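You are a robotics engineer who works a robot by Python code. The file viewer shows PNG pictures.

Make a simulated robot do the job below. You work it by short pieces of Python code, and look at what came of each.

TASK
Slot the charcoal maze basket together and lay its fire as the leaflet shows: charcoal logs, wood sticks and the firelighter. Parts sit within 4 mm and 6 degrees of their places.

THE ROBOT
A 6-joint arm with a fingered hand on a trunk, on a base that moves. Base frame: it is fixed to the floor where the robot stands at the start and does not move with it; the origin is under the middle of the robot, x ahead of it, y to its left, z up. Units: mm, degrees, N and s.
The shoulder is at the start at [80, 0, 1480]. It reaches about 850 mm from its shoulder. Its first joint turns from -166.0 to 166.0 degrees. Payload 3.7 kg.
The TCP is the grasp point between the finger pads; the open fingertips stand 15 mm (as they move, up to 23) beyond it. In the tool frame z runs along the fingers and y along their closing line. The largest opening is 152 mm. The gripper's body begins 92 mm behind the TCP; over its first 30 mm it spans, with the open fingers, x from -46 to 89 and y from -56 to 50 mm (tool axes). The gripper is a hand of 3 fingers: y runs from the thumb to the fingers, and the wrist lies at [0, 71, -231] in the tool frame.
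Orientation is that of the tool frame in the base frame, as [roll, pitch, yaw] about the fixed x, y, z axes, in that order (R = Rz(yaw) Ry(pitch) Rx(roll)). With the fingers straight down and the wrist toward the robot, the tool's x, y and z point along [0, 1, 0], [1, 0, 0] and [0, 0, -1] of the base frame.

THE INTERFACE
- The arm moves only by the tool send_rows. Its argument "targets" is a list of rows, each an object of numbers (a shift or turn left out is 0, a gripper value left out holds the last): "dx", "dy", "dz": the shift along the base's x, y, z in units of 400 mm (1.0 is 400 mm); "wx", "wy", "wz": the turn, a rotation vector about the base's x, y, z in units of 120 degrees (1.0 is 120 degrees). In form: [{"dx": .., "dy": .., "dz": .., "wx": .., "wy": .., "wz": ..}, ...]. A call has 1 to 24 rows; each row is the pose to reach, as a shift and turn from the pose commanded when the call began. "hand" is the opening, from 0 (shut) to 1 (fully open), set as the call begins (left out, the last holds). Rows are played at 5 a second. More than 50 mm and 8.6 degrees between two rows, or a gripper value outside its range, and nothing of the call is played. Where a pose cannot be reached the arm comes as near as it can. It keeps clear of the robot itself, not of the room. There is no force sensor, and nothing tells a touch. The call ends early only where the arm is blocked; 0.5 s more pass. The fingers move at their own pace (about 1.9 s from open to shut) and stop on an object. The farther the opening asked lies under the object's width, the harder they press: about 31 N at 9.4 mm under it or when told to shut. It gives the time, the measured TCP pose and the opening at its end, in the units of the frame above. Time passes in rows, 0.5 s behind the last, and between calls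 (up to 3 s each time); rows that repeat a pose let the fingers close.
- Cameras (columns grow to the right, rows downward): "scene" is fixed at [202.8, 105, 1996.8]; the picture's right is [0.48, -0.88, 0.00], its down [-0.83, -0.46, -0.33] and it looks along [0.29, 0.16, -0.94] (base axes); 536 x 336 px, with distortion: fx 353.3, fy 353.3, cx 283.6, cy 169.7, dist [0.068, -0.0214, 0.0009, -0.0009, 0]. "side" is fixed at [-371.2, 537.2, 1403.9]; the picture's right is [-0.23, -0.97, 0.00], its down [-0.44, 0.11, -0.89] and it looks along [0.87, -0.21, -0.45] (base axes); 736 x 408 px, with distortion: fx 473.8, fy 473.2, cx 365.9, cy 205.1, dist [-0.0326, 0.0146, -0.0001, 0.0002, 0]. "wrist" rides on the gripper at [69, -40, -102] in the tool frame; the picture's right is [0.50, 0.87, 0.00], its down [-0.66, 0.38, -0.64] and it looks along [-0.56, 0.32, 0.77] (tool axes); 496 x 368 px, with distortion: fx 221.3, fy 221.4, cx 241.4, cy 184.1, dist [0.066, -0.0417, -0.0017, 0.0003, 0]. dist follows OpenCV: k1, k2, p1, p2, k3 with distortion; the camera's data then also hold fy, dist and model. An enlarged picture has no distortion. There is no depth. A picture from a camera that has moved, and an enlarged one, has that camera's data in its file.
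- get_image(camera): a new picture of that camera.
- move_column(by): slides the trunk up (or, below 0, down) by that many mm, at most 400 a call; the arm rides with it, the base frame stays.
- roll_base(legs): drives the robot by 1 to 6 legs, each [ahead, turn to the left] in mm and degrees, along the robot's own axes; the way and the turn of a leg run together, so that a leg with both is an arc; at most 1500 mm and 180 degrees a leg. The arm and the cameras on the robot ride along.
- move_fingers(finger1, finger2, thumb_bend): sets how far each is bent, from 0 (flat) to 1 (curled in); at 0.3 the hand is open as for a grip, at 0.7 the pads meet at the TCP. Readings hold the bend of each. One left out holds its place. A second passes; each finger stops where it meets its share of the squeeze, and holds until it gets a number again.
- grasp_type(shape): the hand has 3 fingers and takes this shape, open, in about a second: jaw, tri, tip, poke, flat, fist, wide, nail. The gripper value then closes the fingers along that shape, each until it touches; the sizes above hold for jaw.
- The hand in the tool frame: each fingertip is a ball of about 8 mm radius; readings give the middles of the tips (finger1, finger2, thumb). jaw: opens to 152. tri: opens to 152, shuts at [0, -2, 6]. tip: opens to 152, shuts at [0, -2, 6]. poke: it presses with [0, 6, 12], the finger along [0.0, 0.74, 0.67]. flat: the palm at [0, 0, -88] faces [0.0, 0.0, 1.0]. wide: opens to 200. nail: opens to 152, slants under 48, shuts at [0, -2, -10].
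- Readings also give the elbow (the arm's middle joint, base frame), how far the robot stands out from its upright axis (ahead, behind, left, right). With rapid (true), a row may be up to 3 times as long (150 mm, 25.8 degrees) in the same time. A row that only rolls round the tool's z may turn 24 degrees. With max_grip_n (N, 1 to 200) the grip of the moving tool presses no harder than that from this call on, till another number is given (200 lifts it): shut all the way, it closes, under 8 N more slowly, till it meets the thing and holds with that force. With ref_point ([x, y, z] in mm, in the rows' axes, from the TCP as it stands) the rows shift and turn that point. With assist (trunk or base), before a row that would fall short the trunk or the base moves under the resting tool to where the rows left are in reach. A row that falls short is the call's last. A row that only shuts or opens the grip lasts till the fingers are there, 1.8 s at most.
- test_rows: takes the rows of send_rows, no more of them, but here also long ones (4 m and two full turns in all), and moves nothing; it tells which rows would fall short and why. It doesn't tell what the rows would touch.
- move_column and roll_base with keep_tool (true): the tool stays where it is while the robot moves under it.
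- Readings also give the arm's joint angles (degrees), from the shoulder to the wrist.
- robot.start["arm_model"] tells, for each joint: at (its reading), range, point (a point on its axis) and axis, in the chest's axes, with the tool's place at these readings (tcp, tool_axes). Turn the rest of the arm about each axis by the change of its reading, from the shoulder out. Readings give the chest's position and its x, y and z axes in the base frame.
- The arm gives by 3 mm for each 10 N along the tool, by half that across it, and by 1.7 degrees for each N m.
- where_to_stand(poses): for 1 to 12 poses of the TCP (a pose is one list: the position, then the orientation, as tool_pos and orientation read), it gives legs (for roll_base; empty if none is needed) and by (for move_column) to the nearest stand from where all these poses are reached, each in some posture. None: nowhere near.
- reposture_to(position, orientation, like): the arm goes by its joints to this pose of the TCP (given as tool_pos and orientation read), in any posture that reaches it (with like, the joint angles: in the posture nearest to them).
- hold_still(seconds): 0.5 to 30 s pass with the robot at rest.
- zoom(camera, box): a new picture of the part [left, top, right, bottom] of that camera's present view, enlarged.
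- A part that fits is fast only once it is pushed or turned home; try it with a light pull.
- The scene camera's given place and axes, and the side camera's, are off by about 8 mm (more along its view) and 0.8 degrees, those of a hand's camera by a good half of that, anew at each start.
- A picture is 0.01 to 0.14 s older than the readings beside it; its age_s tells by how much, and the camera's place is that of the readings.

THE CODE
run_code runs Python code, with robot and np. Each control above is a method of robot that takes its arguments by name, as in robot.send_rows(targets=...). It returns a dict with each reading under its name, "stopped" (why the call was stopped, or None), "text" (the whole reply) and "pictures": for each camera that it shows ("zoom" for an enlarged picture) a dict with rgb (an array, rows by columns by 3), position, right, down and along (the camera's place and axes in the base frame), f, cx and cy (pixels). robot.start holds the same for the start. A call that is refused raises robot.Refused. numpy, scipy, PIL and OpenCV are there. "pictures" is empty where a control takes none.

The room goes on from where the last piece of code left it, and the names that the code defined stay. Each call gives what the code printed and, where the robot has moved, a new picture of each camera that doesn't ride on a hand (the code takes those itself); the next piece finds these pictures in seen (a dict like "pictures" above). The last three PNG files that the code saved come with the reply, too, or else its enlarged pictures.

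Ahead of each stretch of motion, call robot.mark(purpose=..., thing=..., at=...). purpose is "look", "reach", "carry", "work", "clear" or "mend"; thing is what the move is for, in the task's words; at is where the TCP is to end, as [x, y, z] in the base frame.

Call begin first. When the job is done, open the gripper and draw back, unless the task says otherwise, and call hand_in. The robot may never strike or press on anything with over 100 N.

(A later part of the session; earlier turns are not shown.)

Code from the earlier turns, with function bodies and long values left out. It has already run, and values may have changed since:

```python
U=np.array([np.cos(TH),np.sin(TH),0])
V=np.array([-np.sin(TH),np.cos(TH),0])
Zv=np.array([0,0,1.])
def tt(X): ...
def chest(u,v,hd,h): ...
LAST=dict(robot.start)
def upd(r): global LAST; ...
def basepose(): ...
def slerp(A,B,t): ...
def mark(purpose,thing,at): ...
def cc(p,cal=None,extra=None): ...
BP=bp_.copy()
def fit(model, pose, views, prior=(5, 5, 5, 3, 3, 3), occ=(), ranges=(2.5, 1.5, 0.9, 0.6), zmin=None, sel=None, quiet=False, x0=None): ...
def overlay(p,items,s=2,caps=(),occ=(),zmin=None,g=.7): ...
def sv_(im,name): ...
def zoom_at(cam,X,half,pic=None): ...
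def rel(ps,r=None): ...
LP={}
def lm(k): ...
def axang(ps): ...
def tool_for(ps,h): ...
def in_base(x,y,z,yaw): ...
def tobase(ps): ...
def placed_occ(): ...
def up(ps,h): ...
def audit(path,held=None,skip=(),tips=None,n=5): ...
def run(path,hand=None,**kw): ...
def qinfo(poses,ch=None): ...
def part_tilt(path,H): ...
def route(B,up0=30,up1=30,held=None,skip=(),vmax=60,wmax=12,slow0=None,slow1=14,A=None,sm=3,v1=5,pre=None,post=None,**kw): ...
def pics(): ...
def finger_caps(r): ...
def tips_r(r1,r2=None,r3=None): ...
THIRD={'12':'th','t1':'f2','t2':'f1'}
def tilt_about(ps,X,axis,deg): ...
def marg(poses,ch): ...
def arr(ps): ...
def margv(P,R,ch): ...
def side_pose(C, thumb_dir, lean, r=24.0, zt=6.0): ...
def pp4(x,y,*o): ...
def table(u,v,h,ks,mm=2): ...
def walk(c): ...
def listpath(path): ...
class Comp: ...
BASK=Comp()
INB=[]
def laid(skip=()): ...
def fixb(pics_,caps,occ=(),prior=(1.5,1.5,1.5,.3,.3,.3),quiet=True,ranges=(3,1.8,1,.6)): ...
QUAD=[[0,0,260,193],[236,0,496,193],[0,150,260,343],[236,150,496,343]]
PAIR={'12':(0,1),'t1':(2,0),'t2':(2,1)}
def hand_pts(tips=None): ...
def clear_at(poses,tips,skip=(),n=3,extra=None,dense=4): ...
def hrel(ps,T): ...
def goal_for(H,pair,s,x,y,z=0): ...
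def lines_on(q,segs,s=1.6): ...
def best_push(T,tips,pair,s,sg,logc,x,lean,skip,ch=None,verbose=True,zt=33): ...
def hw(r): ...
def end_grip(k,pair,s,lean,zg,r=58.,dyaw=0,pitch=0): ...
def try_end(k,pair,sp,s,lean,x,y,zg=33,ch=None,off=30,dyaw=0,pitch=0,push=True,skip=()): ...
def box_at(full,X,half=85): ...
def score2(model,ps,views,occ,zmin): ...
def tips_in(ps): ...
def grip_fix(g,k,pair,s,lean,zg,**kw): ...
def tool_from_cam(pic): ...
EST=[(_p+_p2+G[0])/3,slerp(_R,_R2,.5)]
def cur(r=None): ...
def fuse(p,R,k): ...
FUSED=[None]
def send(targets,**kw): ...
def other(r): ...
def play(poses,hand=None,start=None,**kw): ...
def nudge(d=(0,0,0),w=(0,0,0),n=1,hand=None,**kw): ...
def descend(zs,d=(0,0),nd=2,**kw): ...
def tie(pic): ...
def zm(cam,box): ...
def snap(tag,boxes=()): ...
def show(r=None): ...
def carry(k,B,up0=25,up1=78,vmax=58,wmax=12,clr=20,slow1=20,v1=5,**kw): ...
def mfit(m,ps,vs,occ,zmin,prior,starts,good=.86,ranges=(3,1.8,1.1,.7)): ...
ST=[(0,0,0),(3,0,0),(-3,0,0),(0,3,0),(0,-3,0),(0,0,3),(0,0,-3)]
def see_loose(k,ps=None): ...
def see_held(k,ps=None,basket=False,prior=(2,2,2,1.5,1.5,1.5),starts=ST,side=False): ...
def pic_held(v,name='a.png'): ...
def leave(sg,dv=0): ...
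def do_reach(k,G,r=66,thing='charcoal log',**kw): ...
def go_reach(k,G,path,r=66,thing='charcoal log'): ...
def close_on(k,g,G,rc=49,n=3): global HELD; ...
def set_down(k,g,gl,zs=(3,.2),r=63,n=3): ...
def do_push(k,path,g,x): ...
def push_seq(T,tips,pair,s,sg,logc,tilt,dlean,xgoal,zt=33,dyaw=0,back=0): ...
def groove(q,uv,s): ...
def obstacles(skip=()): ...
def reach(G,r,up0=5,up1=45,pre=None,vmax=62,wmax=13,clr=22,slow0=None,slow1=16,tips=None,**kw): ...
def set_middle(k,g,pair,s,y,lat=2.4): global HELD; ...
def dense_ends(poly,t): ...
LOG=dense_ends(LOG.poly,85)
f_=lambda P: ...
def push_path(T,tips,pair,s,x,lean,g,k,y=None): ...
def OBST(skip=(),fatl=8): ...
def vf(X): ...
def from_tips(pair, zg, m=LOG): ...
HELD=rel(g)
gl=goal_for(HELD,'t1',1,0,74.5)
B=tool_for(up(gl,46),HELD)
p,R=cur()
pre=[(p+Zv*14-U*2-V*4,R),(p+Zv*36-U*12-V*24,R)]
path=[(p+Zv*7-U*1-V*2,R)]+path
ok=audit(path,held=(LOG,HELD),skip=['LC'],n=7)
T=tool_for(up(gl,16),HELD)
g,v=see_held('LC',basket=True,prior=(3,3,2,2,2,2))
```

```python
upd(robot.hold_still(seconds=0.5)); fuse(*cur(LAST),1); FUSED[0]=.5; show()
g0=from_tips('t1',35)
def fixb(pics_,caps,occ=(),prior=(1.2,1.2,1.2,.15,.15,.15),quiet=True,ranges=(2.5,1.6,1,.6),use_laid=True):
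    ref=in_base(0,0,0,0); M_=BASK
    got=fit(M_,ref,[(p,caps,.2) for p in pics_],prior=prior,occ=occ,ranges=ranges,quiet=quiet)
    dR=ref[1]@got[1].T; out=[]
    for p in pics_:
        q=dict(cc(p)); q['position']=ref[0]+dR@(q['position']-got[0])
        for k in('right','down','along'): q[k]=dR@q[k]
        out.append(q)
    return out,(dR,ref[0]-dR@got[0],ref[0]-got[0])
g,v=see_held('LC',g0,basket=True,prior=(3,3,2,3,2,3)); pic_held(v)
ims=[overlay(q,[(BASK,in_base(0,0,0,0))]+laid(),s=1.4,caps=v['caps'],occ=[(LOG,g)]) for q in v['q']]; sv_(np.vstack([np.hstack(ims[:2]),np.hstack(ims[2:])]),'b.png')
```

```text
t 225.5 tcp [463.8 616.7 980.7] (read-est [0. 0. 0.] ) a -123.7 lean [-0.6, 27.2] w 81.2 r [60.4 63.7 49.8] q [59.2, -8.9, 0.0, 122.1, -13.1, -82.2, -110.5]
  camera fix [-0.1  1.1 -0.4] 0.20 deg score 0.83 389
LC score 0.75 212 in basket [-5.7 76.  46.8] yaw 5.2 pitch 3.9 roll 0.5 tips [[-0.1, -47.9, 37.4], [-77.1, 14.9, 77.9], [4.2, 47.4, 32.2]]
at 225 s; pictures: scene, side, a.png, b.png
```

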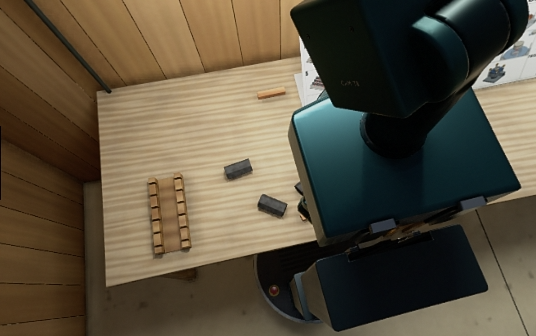

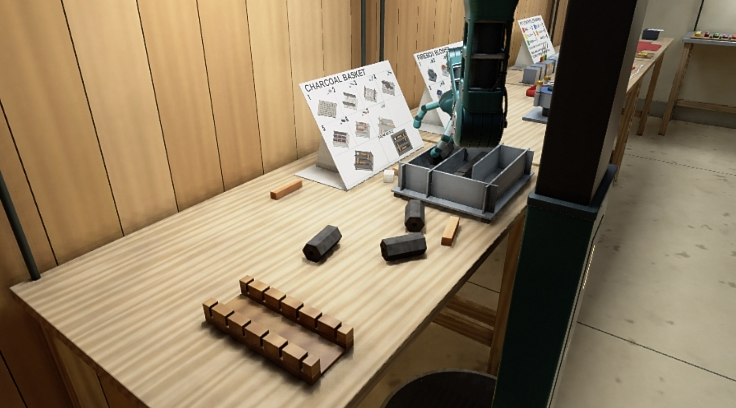

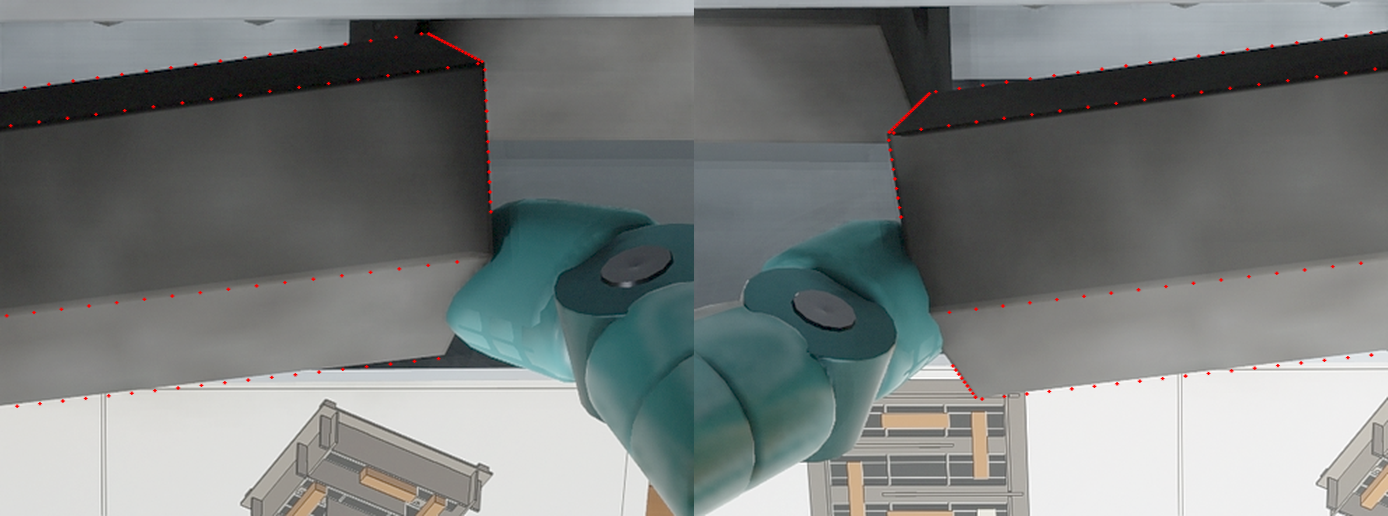

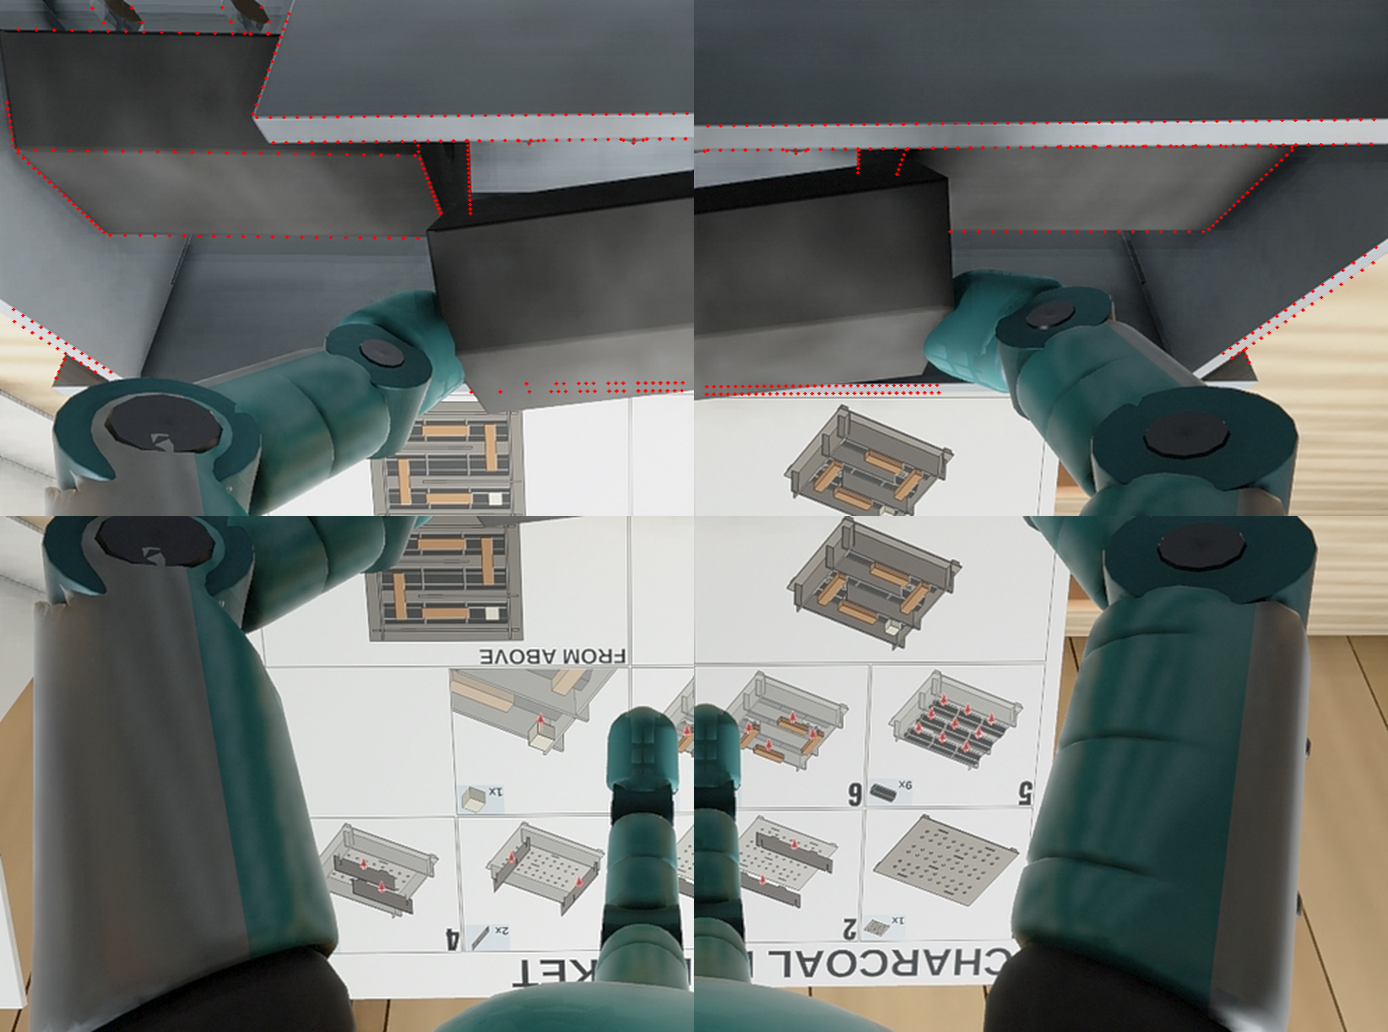

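```python
HELD=rel(g)
for pt in(0,1.5):
  for z in(16,17,18,19):
    gl=goal_for(HELD,'t1',1,-0.6,75.3,z); gl=tilt_about(gl,gl[0]+Zv*20,np.cross(U,Zv),pt); T=tool_for(gl,HELD)
    print(pt,z,[round(float(tobase((T[0]+T[1]@np.array(t),T[1]))[0][2]),1) for t in tips_r(67,64,60)],clear_at([T],LAST['fingertips'],skip=['LC'],n=3),clear_at([T],tips_r(67,64,60),skip=['LC'],n=3))
```

```text
0 16 [52.4, 94.1, 45.1] [(-1.4, 'LB', 'th', 0.0), (0.9, 'drear', 'th', 0.0), (4.4, 'LI', 'f1', 0.0)] [(-4.5, 'LB', 'th', 0.0), (-0.3, 'drear', 'th', 0.0), (3.3, 'LI', 'f1', 0.0)]
0 17 [53.4, 95.1, 46.1] [(-0.4, 'LB', 'th', 0.0), (1.5, 'drear', 'th', 0.0), (5.4, 'LI', 'f1', 0.0)] [(-3.5, 'LB', 'th', 0.0), (0.4, 'drear', 'th', 0.0), (4.3, 'LI', 'f1', 0.0)]
0 18 [54.4, 96.1, 47.1] [(0.6, 'LB', 'th', 0.0), (2.2, 'drear', 'th', 0.0), (6.4, 'LI', 'f1', 0.0)] [(-2.5, 'LB', 'th', 0.0), (0.5, 'drear', 'th', 0.0), (5.3, 'LI', 'f1', 0.0)]
0 19 [55.4, 97.1, 48.1] [(1.6, 'LB', 'th', 0.0), (2.9, 'drear', 'th', 0.0), (7.4, 'LI', 'f1', 0.0)] [(-1.5, 'LB', 'th', 0.0), (0.8, 'drear', 'th', 0.0), (6.3, 'LI', 'f1', 0.0)]
1.5 16 [51.0, 94.5, 46.6] [(-0.2, 'LB', 'th', 0.0), (1.8, 'drear', 'th', 0.0), (3.2, 'LI', 'f1', 0.0)] [(-3.0, 'LB', 'th', 0.0), (0.1, 'drear', 'th', 0.0), (1.9, 'LI', 'f1', 0.0)]
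1.5 17 [52.0, 95.5, 47.6] [(0.8, 'LB', 'th', 0.0), (2.5, 'drear', 'th', 0.0), (4.2, 'LI', 'f1', 0.0)] [(-2.0, 'LB', 'th', 0.0), (0.3, 'drear', 'th', 0.0), (2.9, 'LI', 'f1', 0.0)]
1.5 18 [53.0, 96.5, 48.6] [(1.8, 'LB', 'th', 0.0), (3.2, 'drear', 'th', 0.0), (5.2, 'LI', 'f1', 0.0)] [(-1.0, 'LB', 'th', 0.0), (0.7, 'drear', 'th', 0.0), (3.9, 'LI', 'f1', 0.0)]
1.5 19 [54.0, 97.5, 49.6] [(2.8, 'LB', 'th', 0.0), (4.0, 'drear', 'th', 0.0), (6.2, 'LI', 'f1', 0.0)] [(-0.0, 'LB', 'th', 0.0), (1.1, 'drear', 'th', 0.0), (4.9, 'LI', 'f1', 0.0)]
at 225 s; pictures: none, as the robot has not moved
```

```python
gl=goal_for(HELD,'t1',1,-0.6,75.3,18); gl=tilt_about(gl,gl[0]+Zv*20,np.cross(U,Zv),2); gl=tilt_about(gl,gl[0],U,-3); T=tool_for(gl,HELD)
print(clear_at([T],LAST['fingertips'],skip=['LC'],n=3),clear_at([T],tips_r(67,64,57),skip=['LC'],n=3),qinfo([T]))
p,R=cur(); T0=up(T,28.5)
play([(p+(T0[0]-p)*.6,slerp(R,T[1],.6)),T0,up(T,25),up(T,14),up(T,4),T]); show()
g,v=see_held('LC',basket=True,prior=(2,2,1.5,2,2,2)); pic_held(v)
```

```text
[(2.5, 'LB', 'th', 0.0), (4.7, 'LI', 'f1', 0.0), (6.8, 'drear', 'th', 0.0)] [(0.7, 'LB', 'th', 0.0), (3.5, 'LI', 'f1', 0.0), (4.8, 'drear', 'th', 0.0)] m 32.4 J2  -7.0 J6  -81.6 J7 -103.0 D 390
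t 227.1 tcp [472.6 620.  950.3] (read-est [ 2.  -1.4  0.8] ) a -129.1 lean [0.4, 25.0] w 81.2 r [60.4 63.7 49.8] q [57.3, -6.8, 0.0, 114.6, -17.8, -81.6, -103.4]
  camera fix [ 1.2 -0.2  0.3] 0.30 deg score 0.99 561
LC score 0.97 86 in basket [ 1.5 74.7 18.2] yaw -0.4 pitch 2.2 roll 3.0 tips [[-0.2, -47.9, 37.8], [-77.5, 14.9, 78.0], [3.7, 47.5, 32.0]]
at 227 s; pictures: scene, side, a.png
```

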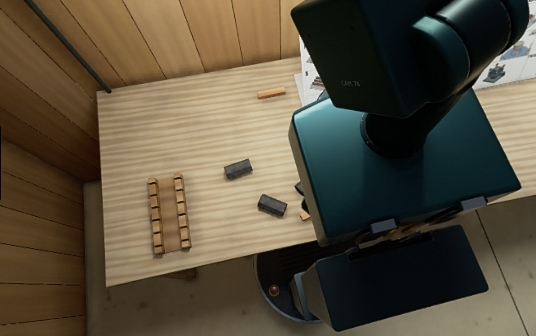

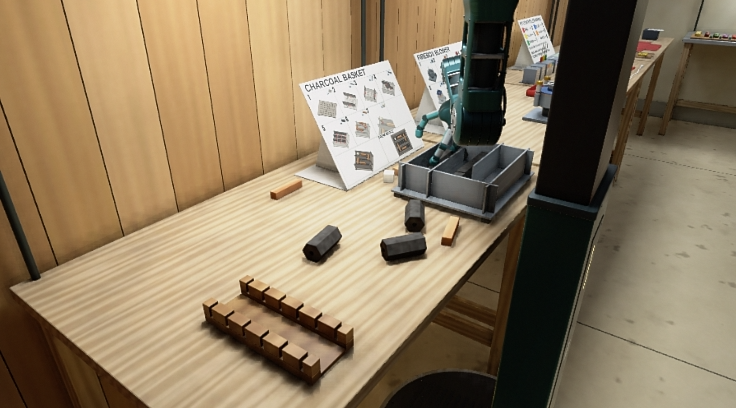

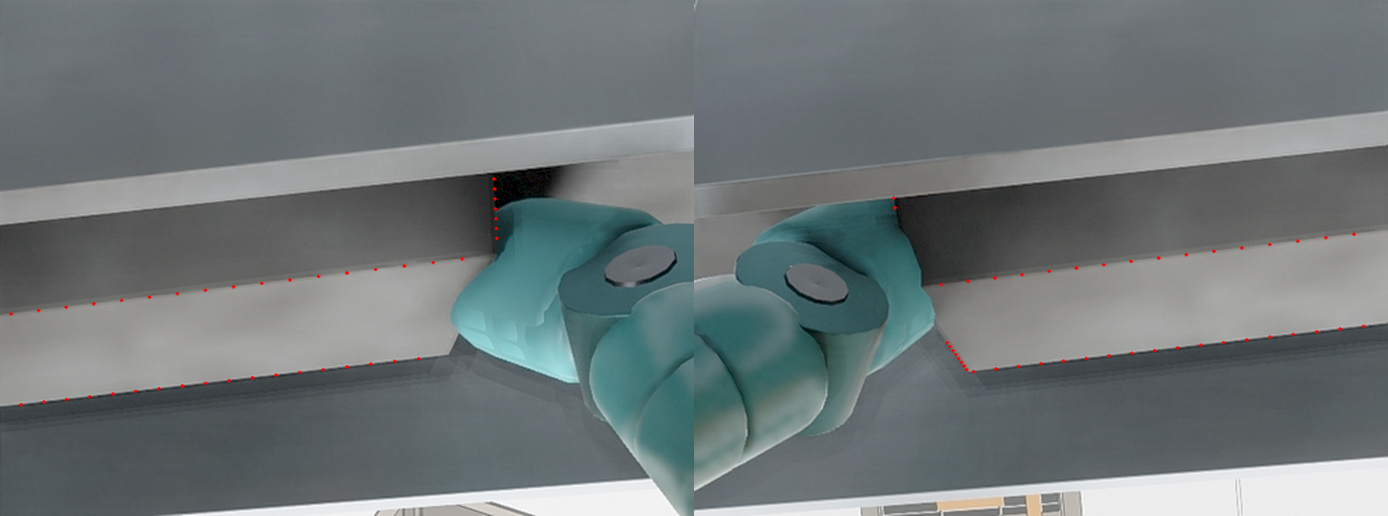

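```python
nudge(d=(-1.4,0.6,-0.7))
upd(robot.move_fingers(finger1=0.39,thumb_bend=0.435)); show()
INB.append('LC'); gl=goal_for(HELD,'t1',1,0,74); LP['LC']=gl
g,v=see_held('LC',gl,basket=True,prior=(3,3,.2,.1,.1,2),starts=ST[:5]); LP['LC']=g; pic_held(v)
ims=[overlay(q,laid(),s=1.4,caps=v['caps'],occ=placed_occ()) for q in v['q']]; sv_(np.hstack(ims[:2]),'b.png')
```

```text
t 228.9 tcp [472.4 620.2 949.7] (read-est [-0.2 -1.9 -0.6] ) a -129.5 lean [0.4, 25.1] w 88.8 r [67.5 63.7 51.3] q [56.9, -7.1, 0.0, 114.7, -18.0, -81.6, -103.1]
  camera fix [-0.6 -0.2  0.2] 0.04 deg score 0.99 565
LC score 1.00 50 in basket [ 0.2 71.2 -0. ] yaw -2.3 pitch -0.0 roll -0.0 tips [[-1.2, -56.4, 52.0], [-85.3, 8.5, 91.9], [-1.8, 46.6, 51.8]]
at 229 s; pictures: scene, side, a.png, b.png
```

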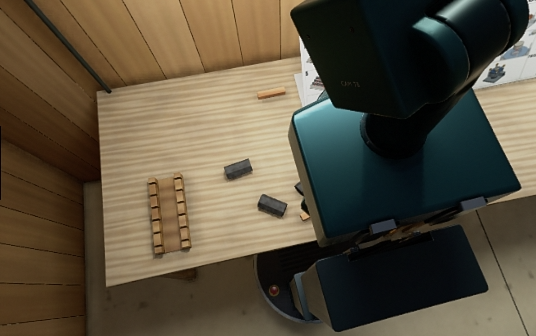

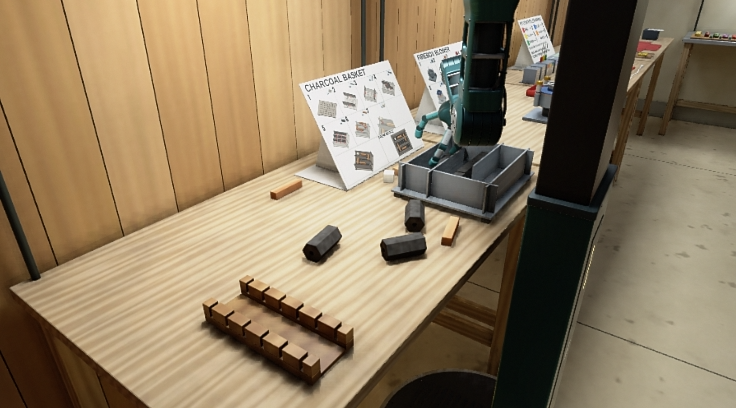

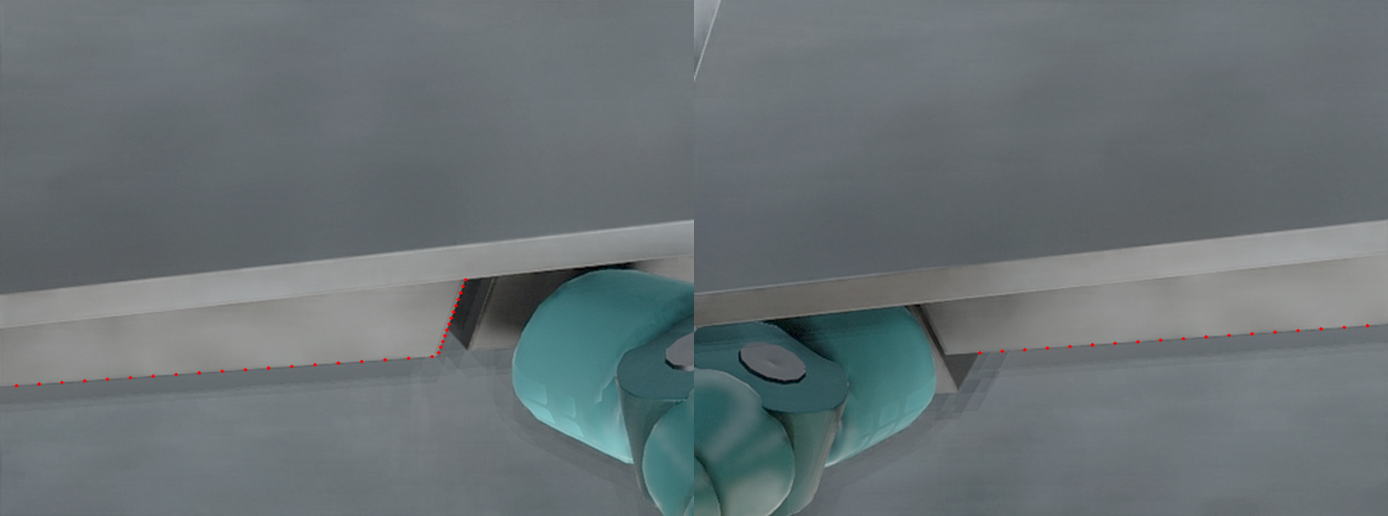

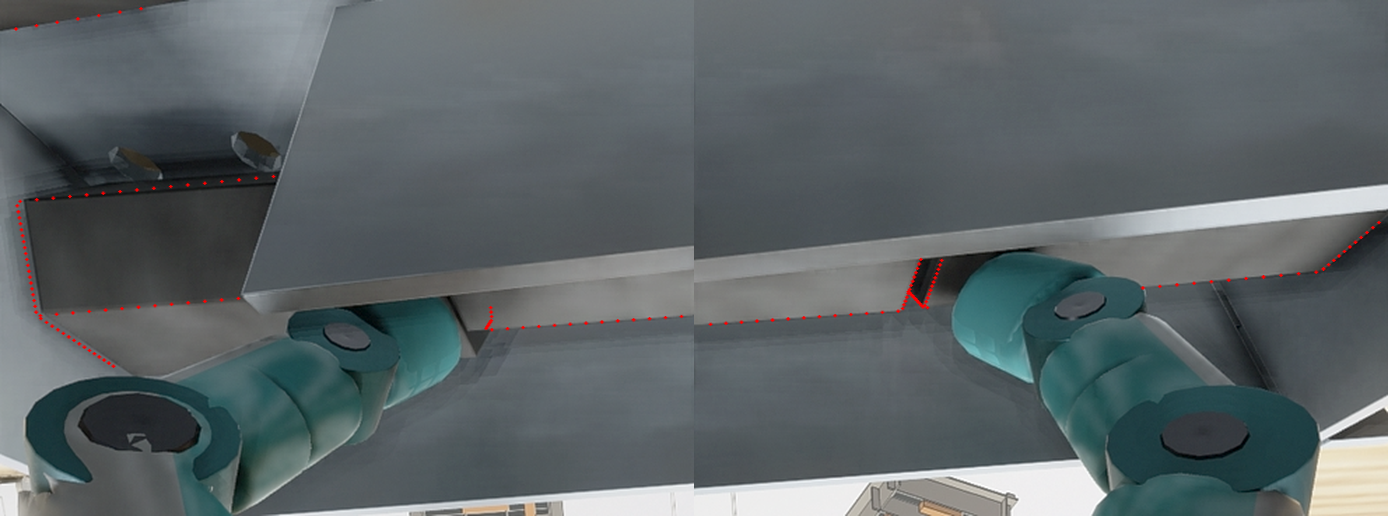

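```python
rem=['LE','LG','LH']; LE_=(-10,0,10,20); DY=(-5,0,5)
cands=[]
for k in rem:
    for pr in THIRD:
        for sp in(1,-1):
            for l in LE_:
                for dy in DY:
                    G=end_grip(k,pr,sp,l,33,dyaw=dy); H=hrel(LP[k],G)
                    for s in(1,-1):
                        for x in(-89,89,0):
                            if s==1 and (l<(18 if pr!='12' else 12) if x else l<0): continue
                            if s==-1 and pr!='12' and l>10: continue
                            sg=np.sign(x); gl=goal_for(H,pr,s,x-sg*31,-74,0 if x else 15); T=tool_for(gl,H); P=[G,up(G,30),T,up(T,75 if x else 60)]
                            if x:
                                for l2,d2 in((5,0),(12,0),(8,-10),(8,10),(-5,0)):
                                    seq,E=push_seq(T,tips_r(63),pr,s,sg,gl[0],28,l2-l,x,dyaw=d2); P+=[seq[1],seq[-1],E,up(E,45)]
                            else: P+=[T]*20
                            cands.append(((k,pr,sp,l,dy,s,x),P))
CP=arr([p for c,P in cands for p in P]); print(len(cands))
def eval2(u,v,h):
    m,q=margv(*CP,chest(u,v-80,90,h)); m=m.reshape(-1,24); j7=q[:,5].reshape(-1,24)
    pm=np.where(np.abs(j7[:,4:]-j7[:,2:3])<80,m[:,4:],-9).reshape(-1,5,4).min(2).max(1); mm=np.minimum(m[:,:4].min(1),pm); c=np.abs(j7[:,0]-j7[:,2])
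    mm=np.where((np.abs(j7[:,0]-j7[:,1])>80)|(np.abs(j7[:,2]-j7[:,3])>80),-9,mm)
    sc=np.minimum(mm,7)-np.maximum(c-60,0)*.05-np.array([abs(x[0][4])*.1+(x[0][1]!='12')*.3 for x in cands]); best={}
    for i,(key,_) in enumerate(cands):
        kk=(key[0],key[6])
        if kk not in best or sc[i]>best[kk][0]: best[kk]=(round(sc[i],1),round(mm[i],1),int(c[i]),int(j7[i,0]),key)
    import itertools
    return max(([best[k,x] for k,x in zip(rem,pm_)] for pm_ in itertools.permutations((-89,89,0))),key=lambda L:min(b[0] for b in L)+.1*sum(b[0] for b in L))
res=[]
for v_ in(170,200,230,260,290):
    for u_ in(210,235,260,285,310):
        L=eval2(u_,v_,1473); res.append((min(b[0] for b in L),u_,v_,L))
for r_ in sorted(res,key=lambda x:-x[0])[:10]: print(r_[1],r_[2],[(float(b[1]),b[2],b[3],b[4]) for b in r_[3]])
```

```text
810
235 230 [(6.2, 63, -94, ('LE', 't2', -1, 10, 5, -1, -89)), (6.8, 71, -165, ('LG', 't1', -1, 10, -5, 1, 0)), (14.1, 31, -71, ('LH', 't1', 1, 20, 0, 1, 89))]
210 200 [(7.6, 66, -87, ('LE', 't2', -1, 0, 0, -1, -89)), (5.3, 70, -165, ('LG', 't1', -1, 0, -5, 1, 0)), (9.5, 13, 118, ('LH', '12', 1, 20, 0, 1, 89))]
210 230 [(8.4, 63, -93, ('LE', 't2', -1, 10, 0, -1, -89)), (4.6, 62, -160, ('LG', 't1', -1, 0, -5, 1, 0)), (13.3, 29, -76, ('LH', 't1', 1, 20, 0, 1, 89))]
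260 200 [(5.5, 94, -68, ('LE', 't2', -1, -10, -5, -1, 89)), (4.6, 75, -163, ('LG', 't1', -1, 10, -5, 1, 0)), (9.9, 10, -134, ('LH', 't2', -1, 10, 0, -1, -89))]
260 230 [(4.8, 80, -81, ('LE', 't2', -1, 0, 0, -1, 0)), (4.3, 72, -167, ('LG', 't1', -1, 20, -5, 1, 89)), (6.0, 13, -128, ('LH', 't2', -1, 10, -5, -1, -89))]
235 200 [(5.3, 64, -84, ('LE', 't2', -1, 0, 0, -1, -89)), (3.5, 70, -167, ('LG', 't1', -1, 0, 0, 1, 0)), (8.6, 17, 123, ('LH', '12', 1, 20, 0, 1, 89))]
235 260 [(3.4, 64, -86, ('LE', 't2', -1, 10, -5, -1, -89)), (4.6, 63, -160, ('LG', 't1', -1, 10, -5, 1, 0)), (9.3, 36, -70, ('LH', 't1', 1, 20, 0, 1, 89))]
310 170 [(3.1, 54, 136, ('LE', 't1', -1, -10, -5, -1, 0)), (7.2, 82, -164, ('LG', 't1', -1, 20, -5, 1, 89)), (12.6, 5, -128, ('LH', 't2', -1, 10, 0, -1, -89))]
235 170 [(3.8, 69, -75, ('LE', 't2', -1, -10, 0, -1, -89)), (2.9, 74, -164, ('LG', 't1', -1, 0, -5, 1, 0)), (13.6, 15, 125, ('LH', '12', 1, 20, 0, 1, 89))]
285 200 [(3.5, 98, -68, ('LE', 't2', -1, -10, 0, -1, 89)), (6.0, 84, -165, ('LG', 't1', -1, 20, -5, 1, 0)), (8.6, 9, -130, ('LH', 't2', -1, 10, 0, -1, -89))]
at 229 s; pictures: none, as the robot has not moved
```

```python
def side_grip(k,s,lean,zg,pitch=0,along=0,r=24.):
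    C=LP[k][0]+Zv*zg+LP[k][1][:,1]*along; G=side_pose(C,axang(LP[k])+s*90,lean,r)
    return tilt_about(G,C,np.cross(LP[k][1][:,1],Zv),pitch) if pitch else G
def side_goal(H,x,y,td,z=40):
    d=np.cos(np.radians(td))*U; return max([in_base(x,y,z,yw) for yw in(0,180)],key=lambda g:-(tool_for(g,H)[1][:,1])@d)
def mc(G,T,ch,h0=35,h1=45):
    m,q=marg([G,up(G,h0),T,up(T,h1)],ch); bad=abs(q[0,5]-q[1,5])>80 or abs(q[2,5]-q[3,5])>80
    return (-9 if bad else round(float(m.min()),1)),int(abs(q[0,5]-q[2,5])),int(q[0,5])
def bestof(opts): 
    o=[x for x in opts if x[0][1]<130]; return max(o,key=lambda x:min(x[0][0],8)-x[-1]) if o else None
def sticks_at(u,v,h,which='1234F'):
    ch=chest(u,v-80,90,h); out={}
    if '1' in which:
        o=[]
        for pr,sp,s in(('t1',1,1),('t2',-1,-1),('t1',-1,-1)):
            for l in(5,12,20,27):
                if s==1 and l<12: continue
                G=end_grip('S1',pr,sp,l,12,r=67); H=hrel(LP['S1'],G); o.append((mc(G,tool_for(goal_for(H,pr,s,0,-74,40),H),ch),pr,l,0))
        out['S1f']=bestof(o)
    if '3' in which:
        G=end_grip('S3','12',1,28,12,r=67); H=hrel(LP['S3'],G); out['S3r']=mc(G,tool_for(goal_for(H,'12',1,0,74,40),H),ch)
    for k,nm,x,y,ls in(('S4','L',-94.6,-37,(0,-8)),('S4','R',94.6,37,(10,)),('S2','R',94.6,37,(10,)),('S2','L',-94.6,-37,(0,-8))):
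        if k[1] not in which: continue
        o=[]
        for s in(1,-1):
            for l in ls:
                for pt in(-8,0,8):
                    G=side_grip(k,s,l,12,pt); H=hrel(LP[k],G); o.append((mc(G,tool_for(side_goal(H,x,y,0),H),ch),s,l,pt,abs(pt)*.1))
        out[k+nm]=bestof(o)
    return out
for u_,v_ in((210,230),(222,230),(235,230),(235,215),(235,245),(248,230)):
    L=eval2(u_,v_,1473); print(u_,v_,[(float(b[1]),b[4][0],b[4][1],b[4][3],b[4][6]) for b in L]); print('    ',sticks_at(u_,v_,1473,'134'))
    for h in(1370,1320,1270): print('      h',h,sticks_at(u_,v_,h,'2'))
print(sticks_at(276,399,1473,'23'),sticks_at(276,399,1430,'23'))
```

```text
210 230 [(8.4, 'LE', 't2', 10, -89), (4.6, 'LG', 't1', 0, 0), (13.3, 'LH', 't1', 20, 89)]
     {'S1f': ((5.0, 40, -60), 't1', 12, 0), 'S3r': (4.2, 20, 91), 'S4L': ((5.3, 12, -123), -1, 0, 8, 0.8), 'S4R': ((8.9, 7, -110), -1, 10, 8, 0.8)}
      h 1370 {'S2R': ((-6.3, 36, -169), 1, 10, 0, 0.0), 'S2L': ((-15.9, 44, -173), 1, 0, 0, 0.0)}
      h 1320 {'S2R': ((-0.6, 25, -166), 1, 10, 8, 0.8), 'S2L': ((-10.8, 36, -173), 1, 0, 0, 0.0)}
      h 1270 {'S2R': ((-2.1, 24, -172), 1, 10, 8, 0.8), 'S2L': ((-18.2, 26, -174), 1, 0, 0, 0.0)}
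222 230 [(6.8, 'LE', 't2', 10, -89), (5.2, 'LG', 't1', 0, 0), (13.6, 'LH', 't1', 20, 89)]
     {'S1f': ((3.3, 41, -58), 't1', 12, 0), 'S3r': (5.8, 18, 95), 'S4L': ((8.0, 15, -123), -1, 0, 8, 0.8), 'S4R': ((11.3, 5, -110), -1, 10, 8, 0.8)}
      h 1370 {'S2R': ((-6.6, 33, -166), 1, 10, 0, 0.0), 'S2L': ((-16.2, 44, -171), 1, 0, 0, 0.0)}
      h 1320 {'S2R': ((-0.6, 32, -171), 1, 10, 0, 0.0), 'S2L': ((-9.7, 48, -179), 1, 0, -8, 0.8)}
      h 1270 {'S2R': ((-0.6, 22, -170), 1, 10, 8, 0.8), 'S2L': ((-18.2, 36, -178), 1, 0, -8, 0.8)}
235 230 [(6.2, 'LE', 't2', 10, -89), (6.8, 'LG', 't1', 10, 0), (14.1, 'LH', 't1', 20, 89)]
     {'S1f': ((2.9, 42, -122), 't2', 20, 0), 'S3r': (7.5, 15, 100), 'S4L': ((8.1, 17, -123), -1, 0, 8, 0.8), 'S4R': ((9.0, 7, -110), -1, 10, 0, 0.0)}
      h 1370 {'S2R': ((-7.0, 31, -163), 1, 10, 0, 0.0), 'S2L': ((-16.6, 43, -169), 1, 0, 0, 0.0)}
      h 1320 {'S2R': ((-0.1, 30, -168), 1, 10, 0, 0.0), 'S2L': ((-10.0, 47, -177), 1, 0, -8, 0.8)}
      h 1270 {'S2R': ((1.1, 20, -168), 1, 10, 8, 0.8), 'S2L': ((-19.0, 35, -176), 1, 0, -8, 0.8)}
235 215 [(3.1, 'LE', 't2', 0, -89), (5.4, 'LG', 't1', 0, 0), (16.5, 'LH', 't1', 20, 89)]
     {'S1f': ((5.0, 44, -51), 't1', 20, 0), 'S3r': (4.5, 21, 94), 'S4L': ((8.8, 15, -121), -1, 0, 8, 0.8), 'S4R': ((11.8, 5, -108), -1, 10, 8, 0.8)}
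      h 1370 {'S2R': ((-11.5, 33, -164), 1, 10, 0, 0.0), 'S2L': ((-21.2, 44, -169), 1, 0, 0, 0.0)}
      h 1320 {'S2R': ((-4.7, 29, -166), 1, 10, 0, 0.0), 'S2L': ((-15.2, 36, -170), 1, 0, 0, 0.0)}
      h 1270 {'S2R': ((0.3, 27, -170), 1, 10, 0, 0.0), 'S2L': ((-18.1, 37, -176), 1, 0, -8, 0.8)}
235 245 [(6.9, 'LE', 't1', 20, 89), (6.7, 'LG', 't1', 10, 0), (5.6, 'LH', 't2', 10, -89)]
     {'S1f': ((1.3, 45, -120), 't2', 20, 0), 'S3r': (10.4, 11, 103), 'S4L': ((7.7, 12, -123), -1, 0, 0, 0.0), 'S4R': ((11.2, 6, -113), -1, 10, 0, 0.0)}
      h 1370 {'S2R': ((-2.6, 30, -164), 1, 10, 0, 0.0), 'S2L': ((-12.1, 42, -169), 1, 0, 0, 0.0)}
      h 1320 {'S2R': ((2.8, 22, -165), 1, 10, 8, 0.8), 'S2L': ((-10.4, 47, -177), 1, 0, -8, 0.8)}
      h 1270 {'S2R': ((-0.4, 25, -171), 1, 10, 0, 0.0), 'S2L': ((-20.6, 23, -171), 1, 0, 0, 0.0)}
248 230 [(3.9, 'LE', 't2', 10, -89), (6.6, 'LG', 't1', 10, 0), (14.7, 'LH', 't1', 20, 89)]
     {'S1f': ((4.5, 43, -119), 't2', 20, 0), 'S3r': (9.1, 12, 104), 'S4L': ((8.3, 12, -121), -1, 0, 0, 0.0), 'S4R': ((11.5, 5, -110), -1, 10, 0, 0.0)}
      h 1370 {'S2R': ((-6.8, 46, -174), 1, 10, -8, 0.8), 'S2L': ((-17.1, 43, -167), 1, 0, 0, 0.0)}
      h 1320 {'S2R': ((-0.7, 28, -166), 1, 10, 0, 0.0), 'S2L': ((-11.1, 47, -175), 1, 0, -8, 0.8)}
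      h 1270 {'S2R': ((2.8, 19, -166), 1, 10, 8, 0.8), 'S2L': ((-19.7, 34, -175), 1, 0, -8, 0.8)}
{'S3r': (2.1, 6, 107), 'S2R': ((8.2, 20, -152), 1, 10, 0, 0.0), 'S2L': ((-9.2, 33, -153), 1, -8, 8, 0.8)} {'S3r': (2.4, 10, 119), 'S2R': ((9.3, 19, -157), 1, 10, 0, 0.0), 'S2L': ((-7.9, 33, -159), 1, -8, 8, 0.8)}
at 229 s; pictures: none, as the robot has not moved
```

```python
p,R=cur(); print(basepose(), clear_at([(p,R),(p+Zv*52,R)],LAST['fingertips'],n=3), clear_at([(p+Zv*52,R),(p+Zv*52-V*181,R)],LAST['fingertips'],n=3,dense=12))
mark('clear','charcoal log',p+Zv*52); descend([12,34,48,52],hand=None)
G=end_grip('LH','t1',1,20,33,r=60); mark('reach','charcoal log',G[0])
other(robot.roll_base(legs=[[-181,0]])); show(); print(basepose(),LAST['text'][:200])
```

```text
(np.float64(208.68825277167528), np.float64(332.3314357010262), np.float64(91.48729746474272)) [(2.2, 'LB', 'th', 0.0), (3.1, 'LI', 'f1', 0.0), (3.8, 'LC', 'th', 0.0)] [(24.7, 'drear', 'th', 0.2), (24.8, 'dfront', 'th', 0.6), (24.8, 'front', 'th', 1.0)]
t 232.2 tcp [ 475.6  439.4 1003.7] (read-est [0. 0. 0.] ) a -129.3 lean [0.2, 25.1] w 95.5 r [67.5 63.7 59.9] q [57.0, -4.8, 0.0, 124.3, -17.8, -92.8, -106.7]
(np.float64(211.762767191656), np.float64(153.46146236541765), np.float64(91.55625824899205)) time: 232.2
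tool_pos: [644.5, -62.2, 1003.7]
orientation: [164.1, 20.8, -177.5]
width: 95.5
shape: fingers
bend: [0.39, 0.41, 0.42]
fingertips: [[58.6, 33.4, 6.0], [-54.9, 32.4, 6.2], [-0.5, -59.9, 6.
at 232 s; pictures: scene, side
```

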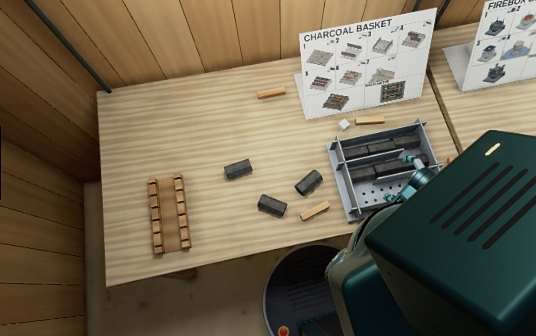

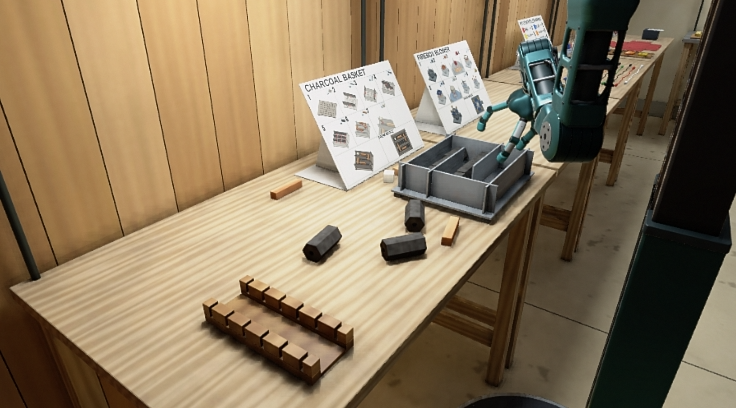

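```python
def survey(keys,cams=('wrist','scene'),update=True,show_=True):
    caps=finger_caps(LAST); sets={}
    if 'wrist' in cams:
        v=snap('survey'); qs=[zm('wrist',b) for b in QUAD]
        zs={k:zm('wrist',box_at(v['full'],LP[k][0]+Zv*25,80)) for k in keys}
        allq,corr=fixb(qs+list(zs.values()),caps,occ=laid()); sb=score2(BASK,in_base(0,0,0,0),[(q,caps,.1) for q in allq[:4]],laid(),None)
        dR,t,d=corr; print('wrist fix',tt(dR@EST[0]+t-EST[0]).round(1),'score %.2f %d'%sb)
        if sb[0]>.75: EST[0]=dR@EST[0]+t; EST[1]=dR@EST[1]
        sets['wrist']=dict(zip(keys,[[q] for q in allq[4:]])); sets['wq']=allq[:4]
    for cam in cams:
        if cam=='wrist': continue
        zz=[zoom_at(cam,in_base(x,y,45,0)[0],45 if cam=='scene' else 62) for x,y in((-70,40),(70,40),(-70,-50),(70,-50))]
        zz,corr=fixb(zz,caps,occ=laid(),prior=(1.5,1.5,.3,.02,.02,.2)); print(cam,'fix',tt(corr[2]).round(1),'score %.2f %d'%score2(BASK,in_base(0,0,0,0),[(q,caps,.1) for q in zz],laid(),None))
        sets[cam]={k:zz for k in keys}; sets[cam+'q']=zz
    for k in keys:
        m=lm(k); occ=placed_occ()+laid([k]); line=k; allv=[]
        b0=tobase(LP[k]); z0=0 if k[0]=='L' else 40; yw=np.degrees(np.arctan2(b0[1][1,0],b0[1][0,0])); s0=in_base(b0[0][0],b0[0][1],z0,yw)
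        def txt(g,sc): b=tobase(g); return '(%.1f,%.1f) yaw %.1f [%.2f/%d]'%(b[0][0],b[0][1],(np.degrees(np.arctan2(b[1][1,0],b[1][0,0]))+45)%90-45,sc[0],sc[1])
        for cam in cams:
            vs=[(q,caps,.15 if cam=='wrist' else .25) for q in sets[cam][k]]
            if score2(m,s0,vs,occ,BP[2]+.5)[1]<25: line+='  %s -'%cam; continue
            g,sc=mfit(m,s0,vs,occ,BP[2]+.5,(2,2,.05,.02,.02,2),ST[:1],ranges=(2,1.3,.8)); line+='  %s '%cam+txt(g,sc); allv+=vs
        if allv:
            g,sc=mfit(m,s0,allv,occ,BP[2]+.5,(2,2,.05,.02,.02,2),ST[:1],ranges=(2,1.3,.8)); line+='  both '+txt(g,sc)
            if update and sc[0]>.55: LP[k]=g
        print(line)
    if show_:
        for nm,f in(('wq','a.png'),('sceneq','b.png'),('sideq','c.png')):
            if nm in sets:
                ims=[overlay(q,laid(),s=1.35 if nm!='sideq' else 1,caps=caps,occ=placed_occ(),g=.6) for q in sets[nm]]; sv_(np.vstack([np.hstack(ims[:2]),np.hstack(ims[2:])]),f)
    return sets
S_=survey(INB)
```

```text
wrist fix [-0.4  1.5 -0.6] score 0.91 1748
scene fix [-0.1  0.3 -0.1] score 0.93 2866
LF  wrist (88.7,0.8) yaw 0.6 [0.91/34]  scene (88.4,0.6) yaw 0.8 [0.66/467]  both (88.4,0.6) yaw 0.8 [0.68/503]
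LD  wrist (-89.6,-0.4) yaw -0.7 [1.00/28]  scene (-88.9,-0.9) yaw -0.7 [0.92/449]  both (-88.9,-0.8) yaw -0.7 [0.92/478]
LI  wrist -  scene (-88.9,72.7) yaw -0.4 [0.98/186]  both (-88.9,72.7) yaw -0.4 [0.98/186]
LA  wrist (0.9,1.5) yaw 0.3 [0.88/32]  scene (1.5,1.3) yaw 0.4 [0.71/897]  both (1.5,1.3) yaw 0.4 [0.73/928]
LB  wrist (88.8,77.0) yaw -3.0 [0.98/109]  scene (87.9,76.6) yaw -3.0 [0.85/315]  both (88.5,76.5) yaw -3.0 [0.71/426]
LC  wrist -  scene (0.9,71.0) yaw -2.3 [0.85/379]  both (0.9,71.0) yaw -2.3 [0.85/379]
at 232 s; pictures: a.png, b.png
```

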